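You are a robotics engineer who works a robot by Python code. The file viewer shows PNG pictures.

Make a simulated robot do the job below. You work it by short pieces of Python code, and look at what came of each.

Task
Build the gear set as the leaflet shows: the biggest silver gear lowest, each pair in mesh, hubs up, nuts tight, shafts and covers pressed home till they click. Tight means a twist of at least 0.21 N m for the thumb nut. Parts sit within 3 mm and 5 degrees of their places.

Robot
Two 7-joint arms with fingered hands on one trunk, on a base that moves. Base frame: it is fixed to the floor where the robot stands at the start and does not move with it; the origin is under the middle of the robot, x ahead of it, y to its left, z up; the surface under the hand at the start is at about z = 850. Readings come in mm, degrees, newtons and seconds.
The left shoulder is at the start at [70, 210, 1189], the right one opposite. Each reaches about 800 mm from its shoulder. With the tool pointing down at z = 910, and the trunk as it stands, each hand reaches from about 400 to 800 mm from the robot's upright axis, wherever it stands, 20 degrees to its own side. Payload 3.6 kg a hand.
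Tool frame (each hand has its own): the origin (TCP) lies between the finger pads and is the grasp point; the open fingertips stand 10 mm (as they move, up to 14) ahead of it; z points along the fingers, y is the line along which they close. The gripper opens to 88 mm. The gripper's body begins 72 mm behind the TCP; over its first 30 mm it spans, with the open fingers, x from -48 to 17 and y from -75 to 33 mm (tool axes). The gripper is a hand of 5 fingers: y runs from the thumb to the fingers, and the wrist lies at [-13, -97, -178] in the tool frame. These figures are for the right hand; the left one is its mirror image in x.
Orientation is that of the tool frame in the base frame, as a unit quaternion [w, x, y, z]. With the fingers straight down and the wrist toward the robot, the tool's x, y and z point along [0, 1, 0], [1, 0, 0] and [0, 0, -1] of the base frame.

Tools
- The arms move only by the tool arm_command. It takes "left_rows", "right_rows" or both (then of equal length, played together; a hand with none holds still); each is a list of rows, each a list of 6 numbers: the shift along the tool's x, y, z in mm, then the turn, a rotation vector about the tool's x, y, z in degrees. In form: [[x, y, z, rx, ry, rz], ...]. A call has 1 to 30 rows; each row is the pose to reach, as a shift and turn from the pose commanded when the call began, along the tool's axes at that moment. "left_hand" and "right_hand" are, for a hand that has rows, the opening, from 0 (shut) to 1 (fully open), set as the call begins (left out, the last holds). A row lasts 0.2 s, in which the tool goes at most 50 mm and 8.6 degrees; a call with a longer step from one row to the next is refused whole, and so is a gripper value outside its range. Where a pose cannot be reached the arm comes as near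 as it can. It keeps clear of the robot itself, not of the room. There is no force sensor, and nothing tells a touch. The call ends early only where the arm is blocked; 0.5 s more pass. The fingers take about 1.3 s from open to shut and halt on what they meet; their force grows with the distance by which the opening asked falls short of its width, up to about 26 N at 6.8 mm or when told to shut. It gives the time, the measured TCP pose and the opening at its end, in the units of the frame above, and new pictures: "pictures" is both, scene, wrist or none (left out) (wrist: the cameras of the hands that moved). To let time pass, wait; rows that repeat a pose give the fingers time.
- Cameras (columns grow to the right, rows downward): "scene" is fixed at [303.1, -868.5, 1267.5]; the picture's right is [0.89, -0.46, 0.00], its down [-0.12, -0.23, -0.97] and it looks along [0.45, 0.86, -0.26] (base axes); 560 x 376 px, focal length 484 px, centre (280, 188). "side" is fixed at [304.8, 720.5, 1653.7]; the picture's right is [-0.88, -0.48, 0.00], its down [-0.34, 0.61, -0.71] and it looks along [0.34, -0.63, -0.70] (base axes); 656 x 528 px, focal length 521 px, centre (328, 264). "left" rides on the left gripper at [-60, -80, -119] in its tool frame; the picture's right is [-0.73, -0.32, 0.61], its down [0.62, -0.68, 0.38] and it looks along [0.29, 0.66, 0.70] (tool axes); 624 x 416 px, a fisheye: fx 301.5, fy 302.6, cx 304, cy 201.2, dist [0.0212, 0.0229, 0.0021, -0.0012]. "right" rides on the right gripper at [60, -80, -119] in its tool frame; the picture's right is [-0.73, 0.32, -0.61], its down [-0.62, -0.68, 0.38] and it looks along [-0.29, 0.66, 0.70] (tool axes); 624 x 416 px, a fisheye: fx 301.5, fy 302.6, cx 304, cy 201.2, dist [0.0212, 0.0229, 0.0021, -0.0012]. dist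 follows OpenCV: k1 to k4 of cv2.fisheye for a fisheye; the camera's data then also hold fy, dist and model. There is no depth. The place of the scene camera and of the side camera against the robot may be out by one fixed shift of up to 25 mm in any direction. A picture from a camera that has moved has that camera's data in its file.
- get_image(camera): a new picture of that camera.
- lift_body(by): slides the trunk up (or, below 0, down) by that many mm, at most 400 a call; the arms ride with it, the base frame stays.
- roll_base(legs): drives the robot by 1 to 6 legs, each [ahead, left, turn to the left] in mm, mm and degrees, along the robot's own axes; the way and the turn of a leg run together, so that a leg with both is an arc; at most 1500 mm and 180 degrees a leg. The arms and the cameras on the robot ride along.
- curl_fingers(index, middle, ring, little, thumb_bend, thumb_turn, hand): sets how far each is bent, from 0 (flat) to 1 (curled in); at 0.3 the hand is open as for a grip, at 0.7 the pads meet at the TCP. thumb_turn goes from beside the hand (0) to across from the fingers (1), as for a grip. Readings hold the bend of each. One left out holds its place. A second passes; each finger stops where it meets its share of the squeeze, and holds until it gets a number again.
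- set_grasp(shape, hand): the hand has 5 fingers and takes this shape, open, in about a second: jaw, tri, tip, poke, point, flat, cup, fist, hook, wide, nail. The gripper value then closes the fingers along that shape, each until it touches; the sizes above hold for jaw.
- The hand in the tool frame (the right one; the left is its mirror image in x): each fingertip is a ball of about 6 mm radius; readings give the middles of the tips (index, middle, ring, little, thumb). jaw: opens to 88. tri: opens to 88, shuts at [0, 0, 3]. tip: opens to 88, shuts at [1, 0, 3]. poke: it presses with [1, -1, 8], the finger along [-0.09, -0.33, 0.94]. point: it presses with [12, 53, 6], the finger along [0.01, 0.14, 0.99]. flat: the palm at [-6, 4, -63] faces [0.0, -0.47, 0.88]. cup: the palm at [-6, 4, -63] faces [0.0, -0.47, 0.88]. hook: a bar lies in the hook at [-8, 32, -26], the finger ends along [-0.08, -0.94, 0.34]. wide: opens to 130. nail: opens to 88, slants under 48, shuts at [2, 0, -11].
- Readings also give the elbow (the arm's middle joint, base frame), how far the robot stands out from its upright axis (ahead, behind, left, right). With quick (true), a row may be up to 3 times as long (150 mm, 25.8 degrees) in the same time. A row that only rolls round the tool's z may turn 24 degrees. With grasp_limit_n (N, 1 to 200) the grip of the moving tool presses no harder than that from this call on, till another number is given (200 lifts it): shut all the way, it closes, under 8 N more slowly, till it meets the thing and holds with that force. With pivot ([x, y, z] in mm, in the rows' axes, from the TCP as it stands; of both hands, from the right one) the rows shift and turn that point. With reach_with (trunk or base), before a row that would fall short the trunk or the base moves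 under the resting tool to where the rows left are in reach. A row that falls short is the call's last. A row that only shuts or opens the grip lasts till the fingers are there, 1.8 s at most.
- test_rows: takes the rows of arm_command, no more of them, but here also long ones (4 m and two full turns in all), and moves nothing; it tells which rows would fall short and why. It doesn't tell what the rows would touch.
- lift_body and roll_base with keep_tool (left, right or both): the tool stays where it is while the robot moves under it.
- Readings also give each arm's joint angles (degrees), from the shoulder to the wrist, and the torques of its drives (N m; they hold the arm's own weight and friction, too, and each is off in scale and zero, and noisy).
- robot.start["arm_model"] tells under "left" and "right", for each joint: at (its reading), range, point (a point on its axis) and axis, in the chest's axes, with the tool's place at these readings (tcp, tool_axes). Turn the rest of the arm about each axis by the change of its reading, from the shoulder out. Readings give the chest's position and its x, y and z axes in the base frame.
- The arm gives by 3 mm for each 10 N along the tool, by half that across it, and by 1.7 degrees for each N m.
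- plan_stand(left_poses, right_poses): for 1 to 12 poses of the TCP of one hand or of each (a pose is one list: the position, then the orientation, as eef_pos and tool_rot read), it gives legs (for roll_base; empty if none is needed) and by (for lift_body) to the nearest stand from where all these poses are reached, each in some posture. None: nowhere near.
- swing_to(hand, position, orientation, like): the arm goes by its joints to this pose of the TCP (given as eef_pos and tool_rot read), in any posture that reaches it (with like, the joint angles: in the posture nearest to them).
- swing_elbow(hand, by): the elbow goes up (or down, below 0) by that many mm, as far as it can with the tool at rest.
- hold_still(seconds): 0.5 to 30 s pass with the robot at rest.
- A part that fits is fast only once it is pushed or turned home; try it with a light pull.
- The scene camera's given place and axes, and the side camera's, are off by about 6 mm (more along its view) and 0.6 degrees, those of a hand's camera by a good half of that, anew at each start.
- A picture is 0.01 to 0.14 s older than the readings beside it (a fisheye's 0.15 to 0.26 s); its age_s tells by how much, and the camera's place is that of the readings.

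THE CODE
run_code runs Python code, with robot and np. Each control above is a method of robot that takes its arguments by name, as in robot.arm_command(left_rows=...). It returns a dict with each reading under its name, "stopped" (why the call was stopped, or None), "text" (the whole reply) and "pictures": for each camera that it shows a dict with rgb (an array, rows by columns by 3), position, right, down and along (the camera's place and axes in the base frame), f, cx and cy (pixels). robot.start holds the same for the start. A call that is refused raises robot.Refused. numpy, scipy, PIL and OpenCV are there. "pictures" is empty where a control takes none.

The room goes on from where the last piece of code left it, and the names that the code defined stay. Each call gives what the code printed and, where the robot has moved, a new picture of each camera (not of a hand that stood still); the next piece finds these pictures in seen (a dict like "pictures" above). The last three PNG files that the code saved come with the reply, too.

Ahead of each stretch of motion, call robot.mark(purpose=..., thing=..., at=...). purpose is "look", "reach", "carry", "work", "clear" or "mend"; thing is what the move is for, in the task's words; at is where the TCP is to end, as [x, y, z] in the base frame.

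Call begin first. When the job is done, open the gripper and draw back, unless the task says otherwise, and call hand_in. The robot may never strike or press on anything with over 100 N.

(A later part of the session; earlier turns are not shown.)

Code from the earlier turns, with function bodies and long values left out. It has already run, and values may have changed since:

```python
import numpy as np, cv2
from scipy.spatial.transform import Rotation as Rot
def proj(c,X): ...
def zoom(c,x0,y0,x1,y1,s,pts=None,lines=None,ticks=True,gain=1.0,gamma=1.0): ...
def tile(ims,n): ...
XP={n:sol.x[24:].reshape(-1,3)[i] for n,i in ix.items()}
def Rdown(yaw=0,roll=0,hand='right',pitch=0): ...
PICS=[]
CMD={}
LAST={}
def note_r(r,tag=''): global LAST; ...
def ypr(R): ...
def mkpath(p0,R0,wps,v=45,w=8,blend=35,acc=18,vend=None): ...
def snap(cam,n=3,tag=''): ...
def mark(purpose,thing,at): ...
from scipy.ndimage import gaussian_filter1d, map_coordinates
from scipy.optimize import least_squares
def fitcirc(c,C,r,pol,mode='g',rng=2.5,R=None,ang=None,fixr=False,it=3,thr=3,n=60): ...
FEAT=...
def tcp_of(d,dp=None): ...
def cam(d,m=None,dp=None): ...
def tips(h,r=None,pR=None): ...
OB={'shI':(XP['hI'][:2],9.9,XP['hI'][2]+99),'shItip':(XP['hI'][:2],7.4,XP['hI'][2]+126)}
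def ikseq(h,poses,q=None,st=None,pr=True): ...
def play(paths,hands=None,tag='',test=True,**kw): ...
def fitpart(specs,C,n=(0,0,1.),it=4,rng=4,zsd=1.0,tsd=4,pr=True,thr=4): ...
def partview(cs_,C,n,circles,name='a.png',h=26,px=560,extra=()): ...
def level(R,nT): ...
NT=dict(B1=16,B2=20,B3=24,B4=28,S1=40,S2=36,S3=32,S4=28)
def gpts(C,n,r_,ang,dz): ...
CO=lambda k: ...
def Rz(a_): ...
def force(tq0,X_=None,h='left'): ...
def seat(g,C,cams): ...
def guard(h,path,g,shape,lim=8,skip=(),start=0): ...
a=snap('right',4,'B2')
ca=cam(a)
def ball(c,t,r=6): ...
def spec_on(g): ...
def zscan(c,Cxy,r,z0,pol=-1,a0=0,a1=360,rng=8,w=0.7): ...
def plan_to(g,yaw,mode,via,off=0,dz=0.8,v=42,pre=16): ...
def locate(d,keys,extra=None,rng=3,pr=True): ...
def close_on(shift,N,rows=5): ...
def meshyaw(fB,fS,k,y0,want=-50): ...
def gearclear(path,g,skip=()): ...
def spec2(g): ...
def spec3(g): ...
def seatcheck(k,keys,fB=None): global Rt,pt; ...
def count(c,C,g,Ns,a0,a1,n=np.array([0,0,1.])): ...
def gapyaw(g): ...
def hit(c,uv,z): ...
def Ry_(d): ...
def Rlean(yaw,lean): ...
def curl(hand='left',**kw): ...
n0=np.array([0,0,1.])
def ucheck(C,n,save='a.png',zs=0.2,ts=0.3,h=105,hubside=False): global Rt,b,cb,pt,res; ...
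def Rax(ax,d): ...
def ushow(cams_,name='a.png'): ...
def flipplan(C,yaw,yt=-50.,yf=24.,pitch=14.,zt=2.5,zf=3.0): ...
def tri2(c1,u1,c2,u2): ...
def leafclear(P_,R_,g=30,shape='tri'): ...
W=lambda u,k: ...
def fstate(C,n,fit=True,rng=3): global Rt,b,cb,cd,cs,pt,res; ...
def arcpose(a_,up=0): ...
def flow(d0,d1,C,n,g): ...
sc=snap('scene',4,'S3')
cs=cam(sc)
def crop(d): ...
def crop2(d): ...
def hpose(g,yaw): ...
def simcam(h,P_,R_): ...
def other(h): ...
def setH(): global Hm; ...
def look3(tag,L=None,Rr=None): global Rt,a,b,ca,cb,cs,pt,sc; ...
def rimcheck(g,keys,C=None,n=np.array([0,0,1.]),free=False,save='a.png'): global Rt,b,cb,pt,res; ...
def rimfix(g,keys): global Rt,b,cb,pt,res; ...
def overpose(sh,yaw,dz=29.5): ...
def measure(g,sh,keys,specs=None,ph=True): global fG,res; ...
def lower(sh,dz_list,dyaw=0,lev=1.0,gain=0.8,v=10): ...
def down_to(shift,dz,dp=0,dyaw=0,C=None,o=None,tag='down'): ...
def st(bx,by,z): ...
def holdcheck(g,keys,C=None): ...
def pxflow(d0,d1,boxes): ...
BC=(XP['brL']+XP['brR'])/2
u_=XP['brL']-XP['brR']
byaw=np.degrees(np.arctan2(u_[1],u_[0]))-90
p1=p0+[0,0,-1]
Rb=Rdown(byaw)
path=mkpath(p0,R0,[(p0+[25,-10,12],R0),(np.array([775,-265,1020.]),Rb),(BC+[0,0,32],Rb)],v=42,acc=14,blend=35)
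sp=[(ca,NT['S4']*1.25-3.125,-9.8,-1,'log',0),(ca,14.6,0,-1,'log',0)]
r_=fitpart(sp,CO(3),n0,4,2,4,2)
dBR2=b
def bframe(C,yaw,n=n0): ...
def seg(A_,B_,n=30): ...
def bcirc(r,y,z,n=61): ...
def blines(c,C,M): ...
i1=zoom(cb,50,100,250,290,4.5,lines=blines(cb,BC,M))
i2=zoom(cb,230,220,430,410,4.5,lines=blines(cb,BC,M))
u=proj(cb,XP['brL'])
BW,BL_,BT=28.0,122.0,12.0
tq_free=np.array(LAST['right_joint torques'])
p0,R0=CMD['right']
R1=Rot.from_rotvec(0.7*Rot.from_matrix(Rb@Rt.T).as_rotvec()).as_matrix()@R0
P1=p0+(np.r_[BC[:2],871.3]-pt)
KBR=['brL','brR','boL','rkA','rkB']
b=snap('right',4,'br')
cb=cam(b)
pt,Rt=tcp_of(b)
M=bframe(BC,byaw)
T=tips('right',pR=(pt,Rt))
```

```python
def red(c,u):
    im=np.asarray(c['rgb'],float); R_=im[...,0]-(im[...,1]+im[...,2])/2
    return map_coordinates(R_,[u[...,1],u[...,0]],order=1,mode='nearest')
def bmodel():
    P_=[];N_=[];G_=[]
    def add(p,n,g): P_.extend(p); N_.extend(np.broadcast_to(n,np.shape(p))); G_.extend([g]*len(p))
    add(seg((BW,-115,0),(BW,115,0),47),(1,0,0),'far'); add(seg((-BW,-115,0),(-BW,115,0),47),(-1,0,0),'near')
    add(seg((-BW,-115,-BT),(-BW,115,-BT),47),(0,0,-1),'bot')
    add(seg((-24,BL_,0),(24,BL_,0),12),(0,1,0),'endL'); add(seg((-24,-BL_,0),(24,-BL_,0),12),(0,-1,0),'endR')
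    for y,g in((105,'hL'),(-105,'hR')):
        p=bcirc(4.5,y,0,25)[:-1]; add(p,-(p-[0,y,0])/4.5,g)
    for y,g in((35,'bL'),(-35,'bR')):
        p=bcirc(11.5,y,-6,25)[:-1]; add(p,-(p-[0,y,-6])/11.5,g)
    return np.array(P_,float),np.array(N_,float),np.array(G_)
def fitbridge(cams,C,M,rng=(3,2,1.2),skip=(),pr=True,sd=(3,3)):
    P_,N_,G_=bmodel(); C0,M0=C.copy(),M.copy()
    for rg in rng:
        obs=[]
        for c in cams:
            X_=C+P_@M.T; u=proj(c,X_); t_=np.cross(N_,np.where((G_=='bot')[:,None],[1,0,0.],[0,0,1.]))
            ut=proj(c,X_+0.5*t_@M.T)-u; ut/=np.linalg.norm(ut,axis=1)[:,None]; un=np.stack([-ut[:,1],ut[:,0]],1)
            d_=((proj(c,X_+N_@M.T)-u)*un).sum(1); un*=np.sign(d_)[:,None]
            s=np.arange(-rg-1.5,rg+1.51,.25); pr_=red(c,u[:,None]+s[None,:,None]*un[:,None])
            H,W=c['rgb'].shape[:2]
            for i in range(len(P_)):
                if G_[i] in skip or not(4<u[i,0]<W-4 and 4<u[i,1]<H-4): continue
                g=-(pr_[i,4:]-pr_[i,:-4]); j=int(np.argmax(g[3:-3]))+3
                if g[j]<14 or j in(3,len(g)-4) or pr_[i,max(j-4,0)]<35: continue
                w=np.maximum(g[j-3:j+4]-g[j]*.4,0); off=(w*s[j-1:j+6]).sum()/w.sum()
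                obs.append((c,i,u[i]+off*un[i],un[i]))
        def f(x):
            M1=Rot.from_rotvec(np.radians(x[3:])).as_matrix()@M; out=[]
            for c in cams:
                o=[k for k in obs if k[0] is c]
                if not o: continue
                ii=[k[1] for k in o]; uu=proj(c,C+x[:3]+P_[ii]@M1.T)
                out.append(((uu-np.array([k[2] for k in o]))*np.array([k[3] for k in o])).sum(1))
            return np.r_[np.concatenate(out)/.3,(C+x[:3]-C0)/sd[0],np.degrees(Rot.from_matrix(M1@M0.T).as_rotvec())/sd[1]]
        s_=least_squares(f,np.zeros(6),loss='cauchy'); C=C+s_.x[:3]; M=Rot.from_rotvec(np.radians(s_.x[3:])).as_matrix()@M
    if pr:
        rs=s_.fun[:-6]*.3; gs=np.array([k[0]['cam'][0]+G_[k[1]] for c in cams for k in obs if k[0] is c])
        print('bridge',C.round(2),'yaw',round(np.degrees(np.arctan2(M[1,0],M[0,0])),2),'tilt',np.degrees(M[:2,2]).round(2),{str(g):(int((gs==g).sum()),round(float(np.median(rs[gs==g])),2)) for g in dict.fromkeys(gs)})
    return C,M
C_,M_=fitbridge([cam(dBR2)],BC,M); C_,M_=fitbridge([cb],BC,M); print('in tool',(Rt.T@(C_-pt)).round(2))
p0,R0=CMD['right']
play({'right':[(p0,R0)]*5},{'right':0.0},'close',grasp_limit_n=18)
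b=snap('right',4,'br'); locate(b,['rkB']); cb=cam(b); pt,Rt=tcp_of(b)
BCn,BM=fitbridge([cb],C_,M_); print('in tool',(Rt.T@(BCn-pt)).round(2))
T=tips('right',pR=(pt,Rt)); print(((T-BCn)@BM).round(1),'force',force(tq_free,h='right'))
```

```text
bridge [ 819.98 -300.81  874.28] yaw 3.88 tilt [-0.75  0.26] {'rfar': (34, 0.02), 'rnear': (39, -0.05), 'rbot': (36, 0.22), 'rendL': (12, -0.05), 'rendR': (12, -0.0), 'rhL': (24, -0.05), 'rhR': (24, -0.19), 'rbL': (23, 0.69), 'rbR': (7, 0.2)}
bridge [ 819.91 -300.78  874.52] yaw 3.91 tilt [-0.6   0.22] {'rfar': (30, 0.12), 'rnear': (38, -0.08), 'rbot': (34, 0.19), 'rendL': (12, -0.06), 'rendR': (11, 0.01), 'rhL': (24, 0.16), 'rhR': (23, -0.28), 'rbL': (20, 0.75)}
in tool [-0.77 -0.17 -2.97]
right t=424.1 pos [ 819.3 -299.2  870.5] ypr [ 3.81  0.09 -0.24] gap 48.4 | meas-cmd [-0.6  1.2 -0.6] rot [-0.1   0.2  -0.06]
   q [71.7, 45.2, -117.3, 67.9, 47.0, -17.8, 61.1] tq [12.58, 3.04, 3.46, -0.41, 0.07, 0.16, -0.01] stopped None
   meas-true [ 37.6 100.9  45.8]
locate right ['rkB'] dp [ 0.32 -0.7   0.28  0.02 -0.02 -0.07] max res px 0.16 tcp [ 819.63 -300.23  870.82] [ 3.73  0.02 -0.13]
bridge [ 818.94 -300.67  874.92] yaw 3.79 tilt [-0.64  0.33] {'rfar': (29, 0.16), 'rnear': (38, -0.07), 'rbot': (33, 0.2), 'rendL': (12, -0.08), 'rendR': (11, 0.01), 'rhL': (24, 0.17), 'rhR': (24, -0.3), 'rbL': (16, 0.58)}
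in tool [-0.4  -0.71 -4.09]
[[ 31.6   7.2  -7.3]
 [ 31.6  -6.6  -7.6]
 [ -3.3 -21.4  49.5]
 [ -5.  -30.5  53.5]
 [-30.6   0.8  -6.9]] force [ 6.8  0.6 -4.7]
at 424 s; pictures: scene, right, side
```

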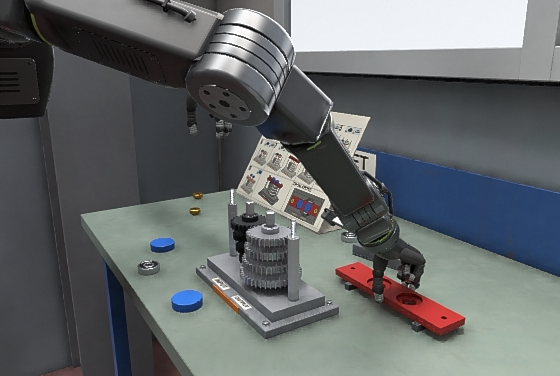

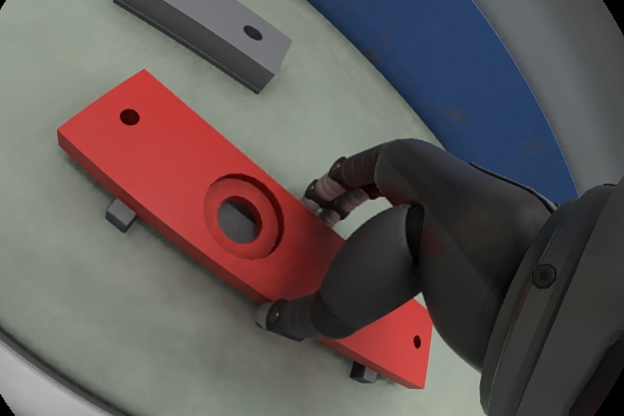

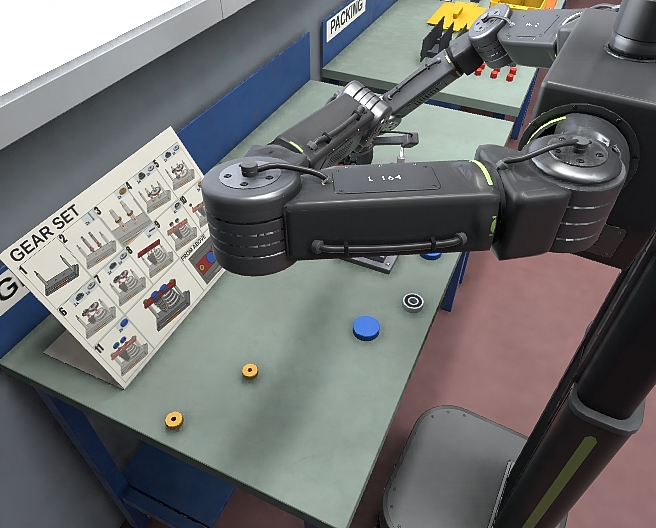

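```python
dBR3=b; BC3,BM3=fitbridge([cb],BCn,BM,skip=('bL','bR'))
BT3=Rt.T@(BC3-pt); BMT3=Rt.T@BM3
TGT=(XP['pLs']+XP['pRs'])/2; u_=XP['pLs']-XP['pRs']; tyaw=np.degrees(np.arctan2(u_[1],u_[0]))-90; print(TGT,tyaw)
mark('carry','red bridge onto the two studs',(TGT+[0,0,8]).tolist())
play({'right':[(p0+[0,0,d_],R0) for d_ in (1.5,4,8,13,17,19)]},None,'lift')
b=snap('right',4,'br'); locate(b,['rkB','rkA']); cb=cam(b); pt,Rt=tcp_of(b)
BCn,BM=fitbridge([cb],pt+Rt@BT3,Rt@BMT3,skip=('bL','bR'),rng=(5,3,1.5)); print('in tool',(Rt.T@(BCn-pt)).round(2),'turn in hand',np.degrees(Rot.from_matrix(BM@(Rt@BMT3).T).as_rotvec()).round(2))
T=tips('right',pR=(pt,Rt)); print(((T-BCn)@BM).round(1)[[0,1,4]],'force',force(tq_free,h='right'))
```

```text
bridge [ 818.92 -300.78  874.98] yaw 3.83 tilt [-0.54  0.27] {'rfar': (29, 0.17), 'rnear': (39, -0.1), 'rbot': (33, 0.19), 'rendL': (12, -0.06), 'rendR': (11, 0.0), 'rhL': (24, 0.14), 'rhR': (24, -0.28)}
[ 640.47068033 -157.93261     988.69891793] 3.720065972956519
right t=425.7 pos [ 820.2 -301.5  889.7] ypr [ 3.81  0.09 -0.24] gap 48.0 | meas-cmd [ 0.3 -1.1 -0.4] rot [-0.1   0.2  -0.06]
   q [74.5, 47.3, -117.6, 71.7, 48.3, -19.9, 59.8] tq [15.32, 3.13, 5.31, -0.54, -0.12, 0.49, 0.03] stopped None
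   meas-true [38.5 98.6 46. ]
locate right ['rkB'] dp [-0.44  0.1  -0.78 -0.04  0.05  0.04] max res px 0.14 tcp [ 819.35 -301.69  888.96] [ 3.85 -0.07 -0.21]
bridge [ 818.01 -302.21  892.63] yaw 3.66 tilt [-0.98  1.38] {'rfar': (31, 0.04), 'rnear': (35, -0.17), 'rbot': (34, 0.27), 'rendL': (12, -0.14), 'rendR': (11, -0.05), 'rhL': (24, 0.16), 'rhR': (24, -0.39)}
in tool [-0.44 -1.38 -3.67] turn in hand [-1.03 -0.53 -0.3 ]
[[ 32.2   7.5  -7. ]
 [ 32.3  -6.3  -7.5]
 [-29.9   0.8  -6.2]] force [ 5.6  0.5 -8.9]
at 426 s; pictures: scene, right, side
```

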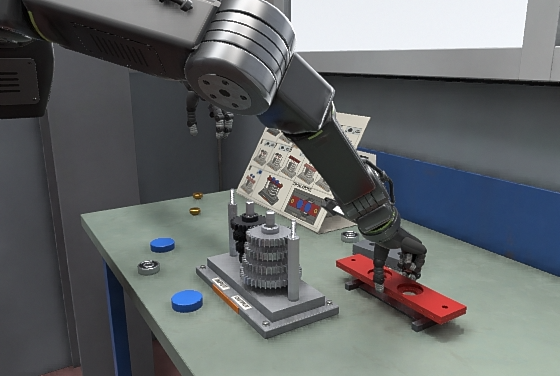

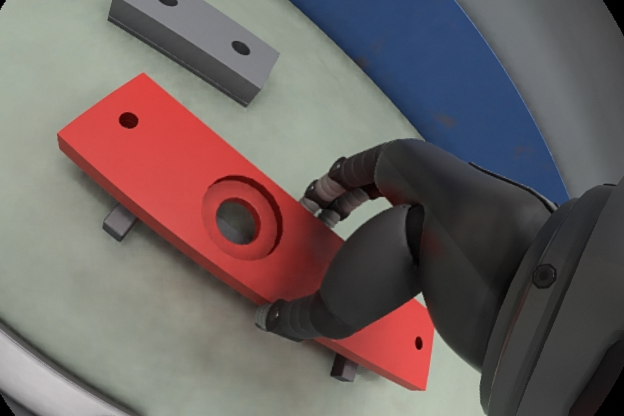

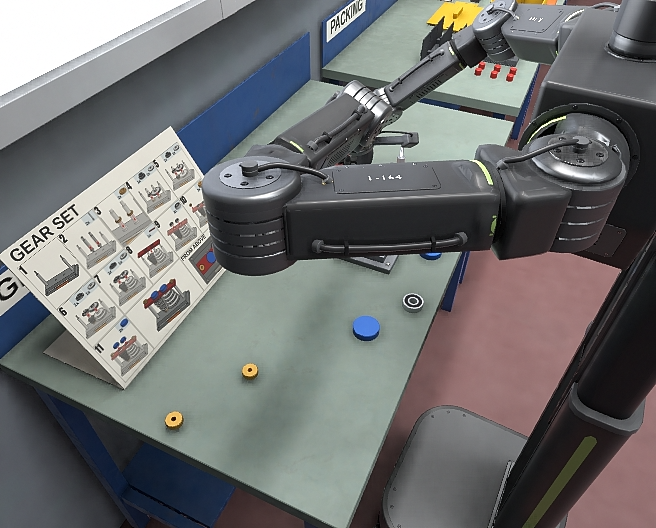

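```python
BIAS=level(np.eye(3),BM3[:,2])      # takes the fitted normal of the level bridge to z
def bpose(c_list=None,rng=(4,2.5,1.5),skip=('bL','bR')):
    global BCn,BM,BTt,BMt,BMl
    BCn,BM=fitbridge(c_list or [cb],pt+Rt@BTt,Rt@BMt,skip=skip,rng=rng)
    BTt=Rt.T@(BCn-pt); BMt=Rt.T@BM; BMl=BIAS@BM
    for k,y in(('L',105),('R',-105)):
        top=BCn+BM@[0,y,0]; top[2]=(BCn+BMl@[0,y,0])[2]; bot=top-12*BMl[:,2]
        print(' hole',k,'bottom - stud top',(bot-XP['p'+k+'t']).round(2))
    print(' in tool',BTt.round(2),'tilt',np.degrees(BMl[:2,2]).round(2))
BTt=Rt.T@(BCn-pt); BMt=Rt.T@BM; BMl=BIAS@BM
for k in('brL','brR','boL','boR'): XP[k+'_0']=XP.pop(k)
p0,R0=CMD['right']
dR=Rz(tyaw)@BMl.T
R1=dR@R0; P1=np.r_[TGT[:2],1040.0]-dR@(BCn-pt)+(p0-pt)*0
path=mkpath(p0,R0,[(np.array([812,-285,965.]),R1),(np.array([765,-200,P1[2]+4]),R1),(P1+[25,6,2],R1),(P1,R1)],v=32,acc=8,blend=35)
print(len(path),P1,ypr(R1)); guard('right',path,32,'tri',lim=12)
def bridgeclear(path):
    G_=np.array([[x,y,-12] for x in(-28,0,28) for y in np.linspace(-122,122,25)],float); out={}
    ob={'studL':(XP['pLs'][:2],4,1017.4),'studR':(XP['pRs'][:2],4,1017.4),'postL':(XP['pLs'][:2],9.3,988.7),'postR':(XP['pRs'][:2],9.3,988.7)}; ob.update(OB)
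    for k,(c_,r_,zt) in ob.items():
        m=1e9
        for P_,R_ in path:
            X_=P_+(BTt+G_@BMt.T)@R_.T; dr=np.hypot(*(X_[:,:2]-c_).T)-r_; dz=X_[:,2]-zt
            m=min(m,np.hypot(np.maximum(dr,0),np.maximum(dz,0)).min())
        out[k]=round(float(m),1)
    return sorted(out.items(),key=lambda x:x[1])[:4]
print(bridgeclear(path)); _=ikseq('right',[path[len(path)//2],path[-1]])
print([np.round(p[0]).tolist() for p in path])
```

```text
14 [ 641.78296059 -157.33984579 1036.33010524] [ 3.93371764 -0.1459709   0.9635898 ]
clear [('shOtip', np.float64(28.6), 10, [0.0, -32.0, 3.0]), ('shItip', np.float64(28.6), 11, [0.0, -32.0, 3.0]), ('table', np.float64(35.2), 0, [0.0, -32.0, 3.0]), ('shI', np.float64(49.5), 11, [0.0, -32.0, 3.0])]
[('studL', 10.1), ('studR', 11.1), ('shItip', 16.8), ('shOtip', 17.2)]
    [ 762. -203. 1034.] [  90.   57. -113.  110.   45.  -49.   70.] err 0.0 margin 32.0 elbow [ 483. -427. 1320.] wrist [ 666. -225. 1212.]
    [ 642. -157. 1036.] [  86.   62. -113.  136.   30.  -66.   88.] err 0.0 margin 8.0 elbow [ 459. -443. 1308.] wrist [ 546. -180. 1214.]
[[819.0, -299.0, 897.0], [818.0, -296.0, 912.0], [815.0, -291.0, 935.0], [810.0, -281.0, 961.0], [801.0, -264.0, 983.0], [789.0, -243.0, 1002.0], [777.0, -222.0, 1021.0], [762.0, -203.0, 1034.0], [739.0, -187.0, 1040.0], [712.0, -174.0, 1039.0], [685.0, -160.0, 1039.0], [664.0, -153.0, 1038.0], [649.0, -156.0, 1037.0], [642.0, -157.0, 1036.0]]
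at 426 s; pictures: none, as the robot has not moved
```

```python
play({'right':path},None,'carry bridge')
KBS=['bea2','rkA','rkB','cov1','pLs','tI']
look3('bridge over',L=KBS,Rr=['cov1','bea1','cov2','pLs'])
bpose()
def studlines(c):
    L=[]
    for k in('L','R'):
        L+=[proj(c,gpts(XP['p'+k+'t'],n0,3.2,np.arange(0,361,15),0)),proj(c,gpts(XP['p'+k+'s'],n0,9,np.arange(0,361,15),0))]
    for k in('I','O'): L.append(proj(c,gpts(XP['t'+k],n0,6,np.arange(0,361,15),0)))
    return L
def bview(name='a.png'):
    ims=[]
    for c,k,h in((cb,'L',45),(cb,'R',40),(ca,'L',30),(cs,'L',22),(cs,'R',26),(ca,'R',26)):
        u=proj(c,XP['p'+k+'t']+[0,0,5]); ims.append(zoom(c,int(u[0])-h,int(u[1])-h,int(u[0])+h,int(u[1])+h,300/h,lines=blines(c,BCn,BM)+studlines(c)))
    tile(ims,3).save(name)
bview()
```

```text
right t=428.9 pos [ 640.4 -156.8 1036.8] ypr [ 3.65 -0.19  0.97] gap 46.0 | meas-cmd [-1.4  0.5  0.5] rot [ 0.    0.05 -0.28]
   q [89.6, 61.3, -116.8, 136.7, 30.0, -65.8, 89.9] tq [9.82, 1.01, 5.56, 2.12, -0.71, 0.04, 0.01] stopped None
   meas-true [-69.9  26.4  46.7]
locate left ['cov1', 'bea1', 'cov2'] dp [ 0.2   0.43 -0.16  0.1  -0.05 -0.03] max res px 0.13 tcp [ 618.76   29.54 1113.77] [-5.998e+01  5.300e-01 -3.000e-02]
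locate right ['bea2', 'rkA', 'rkB'] dp [ 0.61  0.41  0.33  0.06 -0.18  0.06] max res px 0.3 tcp [ 641.37 -156.63 1036.92] [ 3.75 -0.    1.13]
bridge [ 640.05 -157.39 1040.05] yaw 4.21 tilt [-0.58 -0.48] {'rfar': (27, 0.19), 'rnear': (38, -0.06), 'rbot': (35, 0.27), 'rendL': (12, -0.04), 'rendR': (11, -0.04), 'rhL': (24, 0.04), 'rhR': (24, -0.25)}
 hole L bottom - stud top [-1.33  0.78 12.02]
 hole R bottom - stud top [0.52 0.61 9.3 ]
 in tool [-0.6  -1.36 -3.15] tilt [-0.04 -0.75]
at 429 s; pictures: scene, right, side, a.png
```

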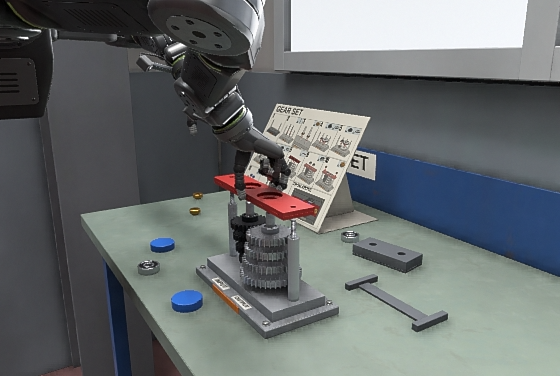

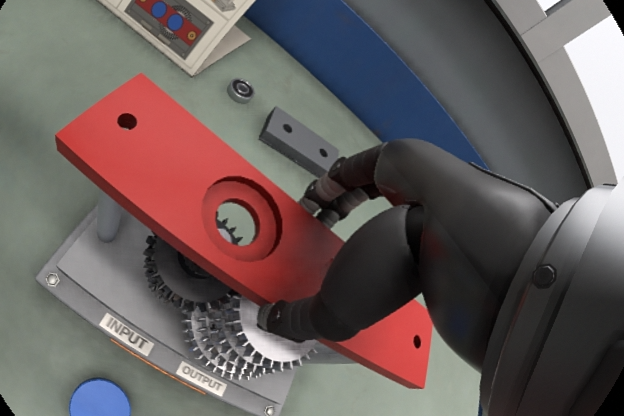

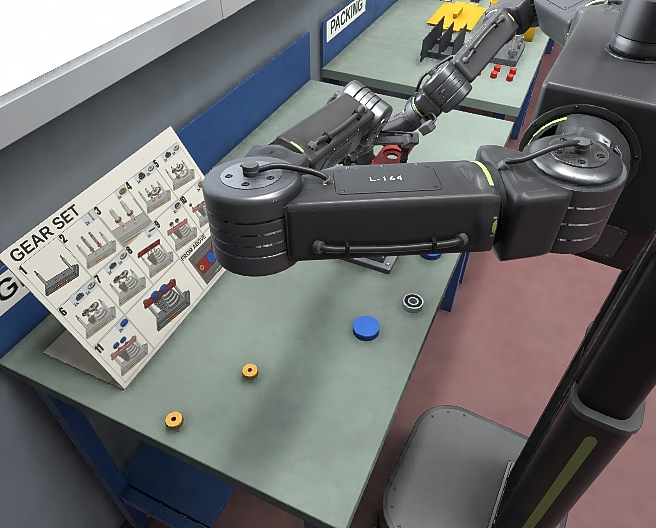

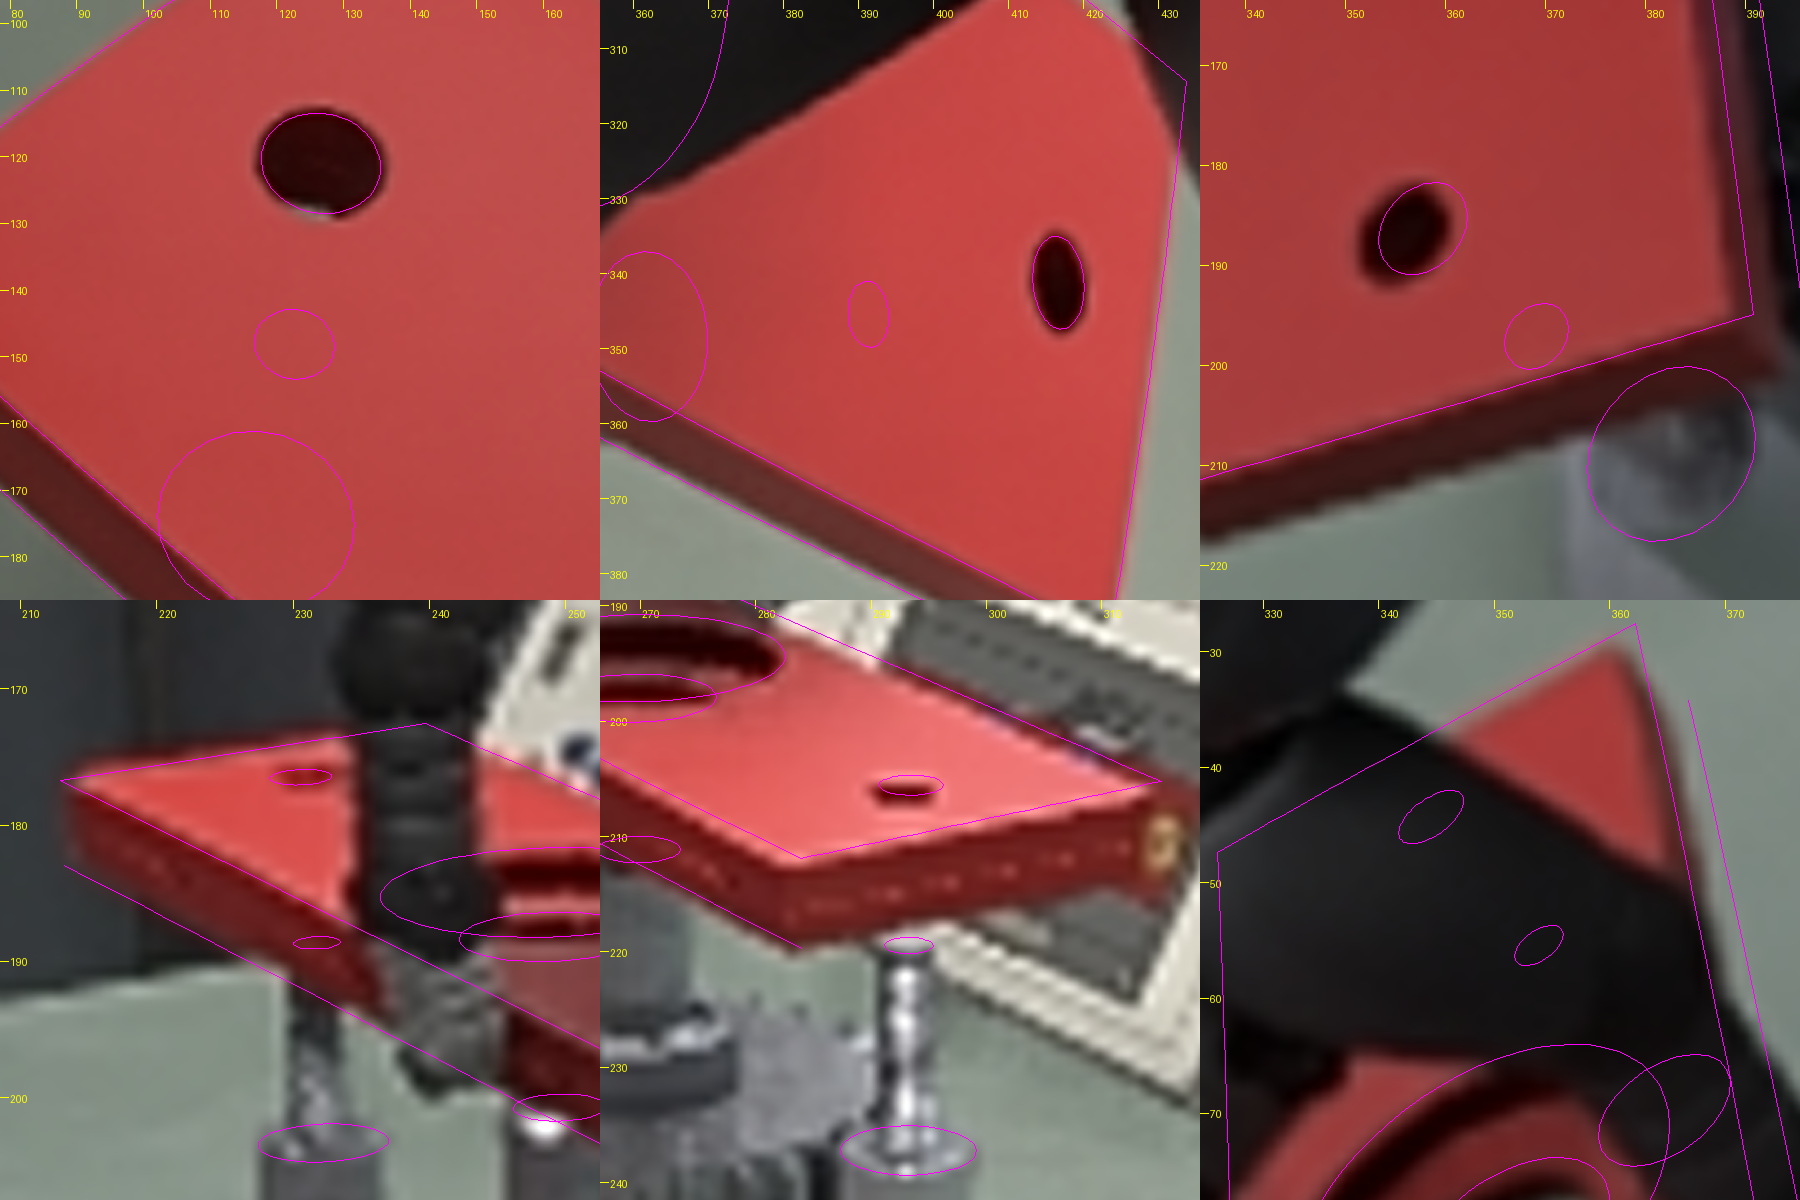

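```python
print(FEAT)
allp=PICS if isinstance(PICS,list) else list(PICS.values())
refs=[(i,d_['cam'],d_['tag'],d_['r']['time'],np.round(d_.get('dp',np.zeros(6)),2).tolist()) for i,d_ in enumerate(allp)][-28:]
for x in refs: print(x)
ks=['sFL','sFR','sBR','cFL','cFR','cov1','bea2','rkA','rkB','bea1','cov2','pLs']
im1=zoom(cb,0,150,330,416,3,pts=None,lines=[proj(cb,gpts(XP[k],n0,3,np.arange(0,361,30),0)) for k in ks])
im2=zoom(ca,330,60,624,330,3,lines=[proj(ca,gpts(XP[k],n0,3,np.arange(0,361,30),0)) for k in ks])
tile([im1,im2],2).save('a.png')
```

```text
{'hI': (7.7, 1, 'g'), 'hO': (7.7, 1, 'g'), 'ring1': (10, 1, 'brass'), 'ring2': (10, 1, 'brass'), 'brL': (4.5, 1, 'R'), 'brR': (4.5, 1, 'R'), 'boL': (11, 1, 'R'), 'boR': (11, 1, 'R'), 'cov1': (25.7, -1, 'B'), 'cov2': (25.7, -1, 'B'), 'nut1': (4, 1, 'R'), 'nut2': (4, 1, 'R'), 'bea1': (17.5, 1, 'g'), 'bea2': (17.5, 1, 'g'), 'S1': (10, 1, 'log'), 'S2': (10, 1, 'log'), 'S3': (10, 1, 'log'), 'S4': (10, 1, 'log'), 'B1': (10, 1, 'log'), 'B2': (10, 1, 'log'), 'B3': (10, 1, 'log'), 'B4': (10, 1, 'log'), 'rkA': (7.7, 1, 'g'), 'rkB': (7.7, 1, 'g'), 'tI': (6, -1, 'g'), 'pRs': (9, -1, 'g'), 'pLs': (9, -1, 'g'), 'tO': (6, -1, 'g')}
(365, 'right', 'S4', 399.5, [0.82, 0.01, -0.04, -0.0, 0.0, -0.04])
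(366, 'right', 'S4', 399.5, [0.82, 0.01, -0.04, -0.0, 0.0, -0.04])
(367, 'right', 'S4', 400.2, [0.71, 0.26, 0.01, -0.0, 0.0, -0.04])
(368, 'right', 'S4', 401.8, [0.97, -0.66, -0.14, -0.01, -0.01, -0.03])
(369, 'right', 'S4', 403.3, [0.7, -0.14, -0.06, -0.0, -0.0, -0.03])
(370, 'right', 'S4', 406.3, [0.0, 0.0, 0.0, 0.0, 0.0, 0.0])
(371, 'right', 'S4', 406.3, [-0.1, -1.33, 0.9, -0.01, -0.02, 0.01])
(372, 'right', 'S4', 408.1, [0.0, 0.0, 0.0, 0.0, 0.0, 0.0])
(373, 'right', 'S4', 410.6, [0.0, 0.0, 0.0, 0.0, 0.0, 0.0])
(374, 'right', 'S4', 410.6, [-0.44, 0.04, -0.29, -0.01, 0.09, 0.03])
(375, 'left', 'S4', 413.1, [0.5, 0.62, -0.12, 0.03, -0.0, -0.03])
(376, 'right', 'S4', 413.1, [0.49, 0.29, 0.4, 0.06, 0.02, -0.01])
(377, 'scene', 'S4', 413.1, [0.0, 0.0, 0.0, 0.0, 0.0, 0.0])
(378, 'left', 'S4', 414.6, [0.6, 0.58, -0.25, 0.03, -0.01, -0.05])
(379, 'right', 'S4', 414.6, [0.59, 0.1, 0.38, 0.05, 0.09, -0.06])
(380, 'scene', 'S4', 414.6, [0.0, 0.0, 0.0, 0.0, 0.0, 0.0])
(381, 'left', 'S4', 415.9, [0.62, 0.75, 0.03, 0.05, -0.01, 0.01])
(382, 'right', 'S4', 415.9, [-0.19, 0.61, 1.87, -0.02, 0.02, -0.04])
(383, 'scene', 'S4', 415.9, [0.0, 0.0, 0.0, 0.0, 0.0, 0.0])
(384, 'left', 'bridge hover', 420.3, [0.43, 0.9, 0.07, 0.05, -0.06, 0.01])
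(385, 'right', 'bridge hover', 420.3, [-0.25, -0.28, 1.1, 0.03, -0.0, -0.0])
(386, 'scene', 'bridge hover', 420.3, [0.0, 0.0, 0.0, 0.0, 0.0, 0.0])
(387, 'right', 'br', 421.8, [0.4, 1.09, 0.63, 0.05, 0.0, 0.01])
(388, 'right', 'br', 424.1, [0.32, -0.7, 0.28, 0.02, -0.02, -0.07])
(389, 'right', 'br', 425.7, [-0.44, 0.1, -0.78, -0.04, 0.05, 0.04])
(390, 'left', 'bridge over', 428.9, [0.2, 0.43, -0.16, 0.1, -0.05, -0.03])
(391, 'right', 'bridge over', 428.9, [0.61, 0.41, 0.33, 0.06, -0.18, 0.06])
(392, 'scene', 'bridge over', 428.9, [0.0, 0.0, 0.0, 0.0, 0.0, 0.0])
at 429 s; pictures: a.png
```

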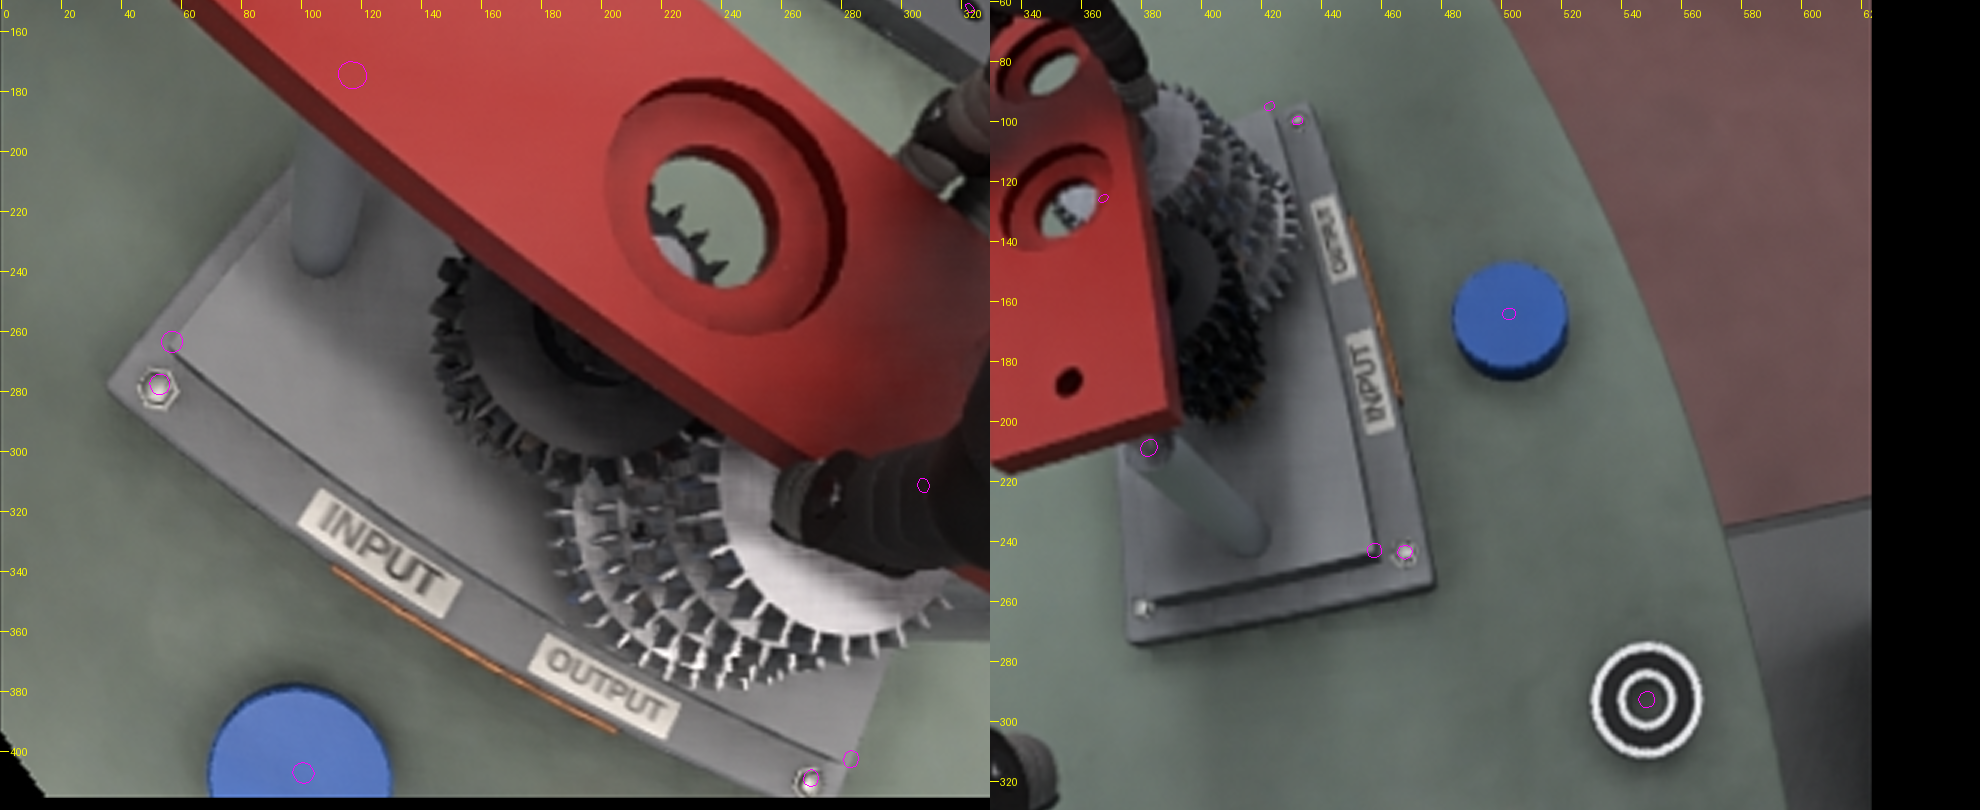

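```python
import cv2
def ortho(c,C,h,st_=0.4):
    g=np.arange(-h,h+.01,st_); X_=np.stack(list(np.meshgrid(g,g))+[np.zeros((len(g),len(g)))],-1)+C
    u=proj(c,X_.reshape(-1,3)); H,W=c['rgb'].shape[:2]
    ok=((u[:,0]>1)&(u[:,0]<W-2)&(u[:,1]>1)&(u[:,1]<H-2)).reshape(len(g),len(g))
    im=np.log(np.asarray(c['rgb'],float).mean(-1)+10)
    return map_coordinates(im,[u[:,1],u[:,0]],order=3,mode='nearest').reshape(len(g),len(g)).astype(np.float32),ok
def track(c0,c1,C,h):
    A_,o0=ortho(c0,C,h); B_,o1=ortho(c1,C,h)
    if (o0&o1).mean()<.6: return None
    W=np.eye(2,3,dtype=np.float32)
    try: cc,W=cv2.findTransformECC(A_,B_,W,cv2.MOTION_TRANSLATION,(3,200,1e-6),(o0&o1).astype('uint8'),5)
    except Exception: return None
    return cc,np.r_[W[:,2]*0.4,0]
def relocate(d,refs,patches,ccmin=.85,sd=(0.8,0.1),pr=True):
    obs=[]
    for it in range(2):
        c1=cam(d); obs=[]
        for d0 in refs:
            c0=cam(d0)
            for k,(C,h) in patches.items():
                t=track(c0,c1,np.array(C,float),h)
                if t and t[0]>ccmin and np.abs(t[1]).max()<5: obs.append((k,np.array(C,float),proj(c1,np.array(C)+t[1]),t[0]))
        def f(x):
            c=cam(d,dp=x); return np.r_[np.concatenate([proj(c,C)-u for k,C,u,cc in obs])/.2,x[:3]/sd[0],x[3:]/sd[1]]
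        s=least_squares(f,np.array(d.get('dp',np.zeros(6)),float),loss='soft_l1',diff_step=None,x_scale=[1,1,1,.1,.1,.1]); d['dp']=s.x
    if pr: print(d['cam'],'dp',s.x.round(2),[(k,round(cc,2),round(float(np.hypot(*r_)),2)) for (k,C,u,cc),r_ in zip(obs,s.fun[:-6].reshape(-1,2)*.2)],'tcp',tcp_of(d)[0].round(2))
c376=cam(allp[376])
PAT={'sFL':(XP['sFL'],9),'sFR':(XP['sFR'],9),'labI':(hit(c376,(101,262),866.4),14),'labO':(hit(c376,(162,329),866.4),14),'cov1':(XP['cov1'],30),'bea2':(XP['bea2'],22),'rkA':(XP['rkA'],12),'rkB':(XP['rkB'],12),'bea1':(XP['bea1'],24),'cov2':(XP['cov2'],30),'sBL':(hit(c376,(150,129),868.6),9),'postfoot':(np.r_[XP['pLs'][:2],884.35]-[6,0,0],10)}
print({k:np.round(v[0],1).tolist() for k,v in PAT.items()})
relocate(b,[allp[376],allp[379]],PAT); relocate(a,[allp[384],allp[378]],PAT)
cb=cam(b); ca=cam(a); pt,Rt=tcp_of(b)
bpose(); 
_=fitbridge([ca],BCn,BM,skip=('bL','bR'),sd=(1,0.3))
bpose([cb,ca])
bview()
```

```text
{'sFL': [572.3, -42.2, 868.6], 'sFR': [588.2, -281.2, 868.6], 'labI': [578.9, -120.4, 866.4], 'labO': [585.0, -203.8, 866.4], 'cov1': [510.7, -139.1, 864.5], 'bea2': [929.5, -26.4, 864.7], 'rkA': [920.3, -119.2, 874.8], 'rkB': [938.6, -186.6, 874.8], 'bea1': [485.4, 27.6, 864.6], 'cov2': [540.1, 131.4, 864.5], 'sBL': [693.0, -35.5, 868.6], 'postfoot': [627.7, -53.3, 884.4]}
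right dp [ 3.    0.69 -0.06  0.02 -0.04  0.04] [('sFL', 0.86, 0.04), ('bea2', 0.92, 0.08), ('rkA', 0.9, 0.17)] tcp [ 643.76 -156.35 1036.53]
left dp [ 0.45  0.92  0.01  0.01 -0.   -0.03] [('labI', 0.85, 0.16), ('labO', 0.9, 0.15), ('cov1', 0.96, 0.04), ('rkA', 0.95, 0.1), ('bea1', 0.99, 0.06), ('cov2', 0.97, 0.02), ('sFL', 0.92, 0.18), ('cov1', 0.87, 0.11), ('rkA', 1.0, 0.25), ('bea1', 0.98, 0.04)] tcp [ 619.01   30.03 1113.94]
bridge [ 642.46 -157.09 1039.66] yaw 4.18 tilt [-0.47 -0.42] {'rfar': (27, 0.05), 'rnear': (38, -0.11), 'rbot': (35, 0.26), 'rendL': (12, -0.04), 'rendR': (11, -0.03), 'rhL': (24, 0.04), 'rhR': (24, -0.24)}
 hole L bottom - stud top [ 1.11  1.08 11.54]
 hole R bottom - stud top [2.86 0.9  8.99]
 in tool [-0.59 -1.35 -3.14] tilt [ 0.07 -0.7 ]
bridge [ 642.39 -156.98 1039.82] yaw 4.24 tilt [-0.46 -0.57] {'lfar': (26, -0.06), 'lnear': (27, -0.05), 'lbot': (5, 0.42), 'lendL': (12, -0.09), 'lendR': (5, -0.04), 'lhL': (24, -0.28)}
bridge [ 642.44 -157.15 1039.69] yaw 4.21 tilt [-0.46 -0.47] {'rfar': (26, 0.04), 'rnear': (38, -0.11), 'rbot': (35, 0.29), 'rendL': (12, -0.03), 'rendR': (11, -0.04), 'rhL': (24, 0.04), 'rhR': (24, -0.24), 'lfar': (27, -0.06), 'lnear': (27, -0.02), 'lbot': (4, 0.48), 'lendL': (12, -0.03), 'lendR': (5, 0.03), 'lhL': (24, -0.25)}
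 hole L bottom - stud top [ 1.04  1.02 11.66]
 hole R bottom - stud top [2.89 0.85 8.94]
 in tool [-0.65 -1.37 -3.18] tilt [ 0.08 -0.74]
at 429 s; pictures: a.png
```

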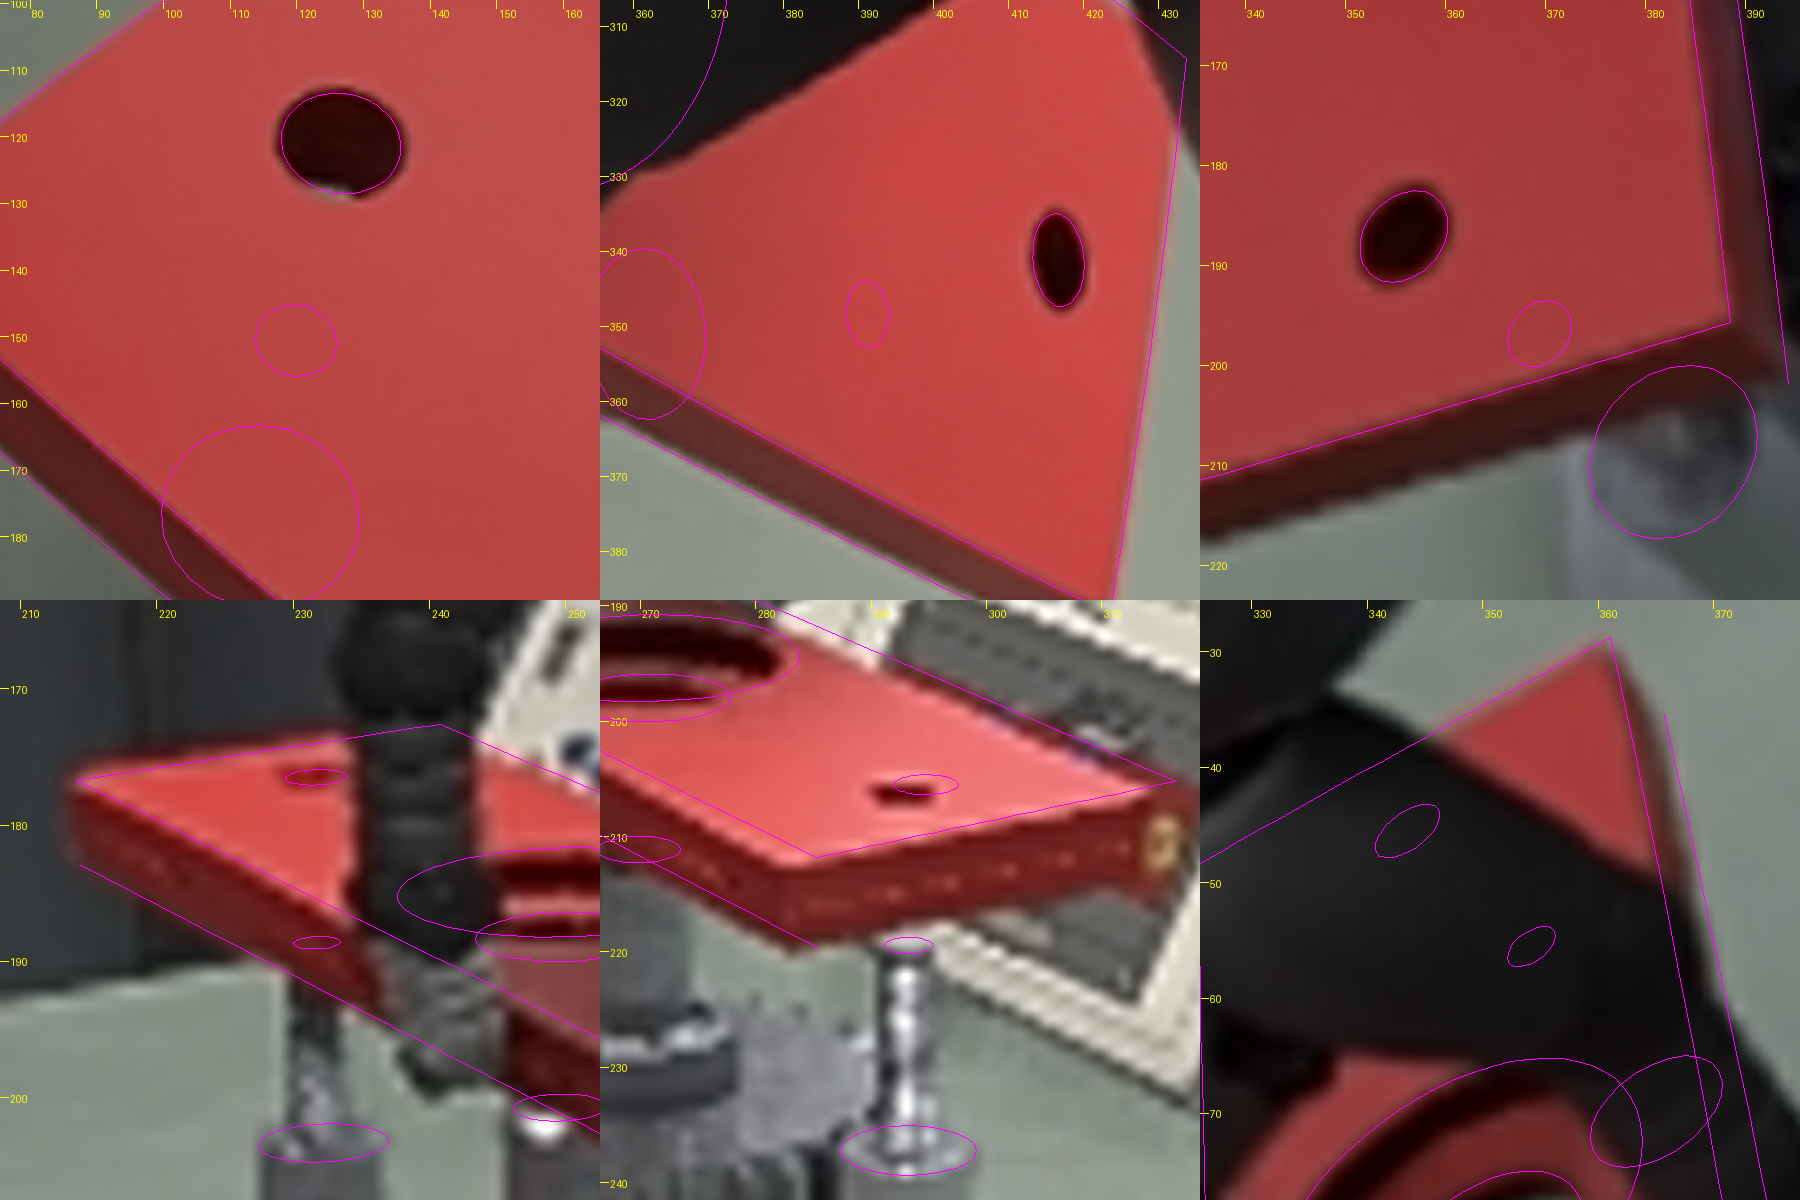

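```python
r=robot.hold_still(seconds=0.5); note_r(r,'hold')
REFR=[allp[376],allp[379]]; REFL=[allp[384],allp[378]]
def blook(tag):
    global a,b,sc,ca,cb,cs,pt,Rt
    a=snap('left',4,tag); b=snap('right',4,tag); sc=snap('scene',3,tag)
    a['dp']=np.array([.45,.9,0,0,0,0]); b['dp']=np.array([.5,.3,.3,0,0,0])
    relocate(b,REFR,PAT,ccmin=.8); relocate(a,REFL,PAT,ccmin=.85)
    ca,cb,cs=cam(a),cam(b),cam(sc); pt,Rt=tcp_of(b)
    bpose([cb,ca]); bview()
blook('bridge over'); print(LAST['right_eef_pos'],CMD['right'][0])
```

```text
right dp [ 1.42  0.72 -0.8   0.   -0.02 -0.02] [('sFR', 0.82, 0.34), ('rkA', 0.99, 0.03), ('sFR', 0.87, 0.14), ('cov1', 0.93, 0.14), ('bea2', 0.95, 0.06), ('rkA', 0.8, 0.11), ('rkB', 0.9, 0.07)] tcp [ 642.   -156.27 1035.71]
left dp [ 0.68  1.02 -0.05  0.03 -0.01 -0.02] [('sFR', 0.94, 0.05), ('labI', 0.92, 0.03), ('labO', 0.89, 0.02), ('cov1', 0.88, 0.18), ('rkA', 0.99, 0.14), ('bea1', 0.99, 0.01), ('cov2', 0.88, 0.04), ('cov1', 0.96, 0.14), ('rkA', 0.96, 0.21), ('bea1', 0.98, 0.1), ('cov2', 0.95, 0.07)] tcp [ 619.29   30.13 1113.78]
bridge [ 640.43 -156.85 1038.91] yaw 2.83 tilt [-0.23 -0.79] {'rfar': (28, 0.07), 'rnear': (38, -0.18), 'rbot': (35, 0.31), 'rendL': (12, -0.04), 'rendR': (12, -0.19), 'rhL': (24, 0.13), 'rhR': (24, -0.25), 'lfar': (30, -0.21), 'lnear': (28, -0.01), 'lbot': (10, 0.46), 'lendL': (12, -0.01), 'lendR': (5, -0.04), 'lhL': (24, -0.23)}
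 hole L bottom - stud top [ 1.5   1.53 11.49]
 hole R bottom - stud top [-1.7   1.07  7.56]
 in tool [-0.42 -1.62 -3.2 ] tilt [ 0.31 -1.06]
[640.3, -156.8, 1036.8] [ 641.78296059 -157.33984579 1036.33010524]
at 429 s; pictures: scene, side, a.png
```

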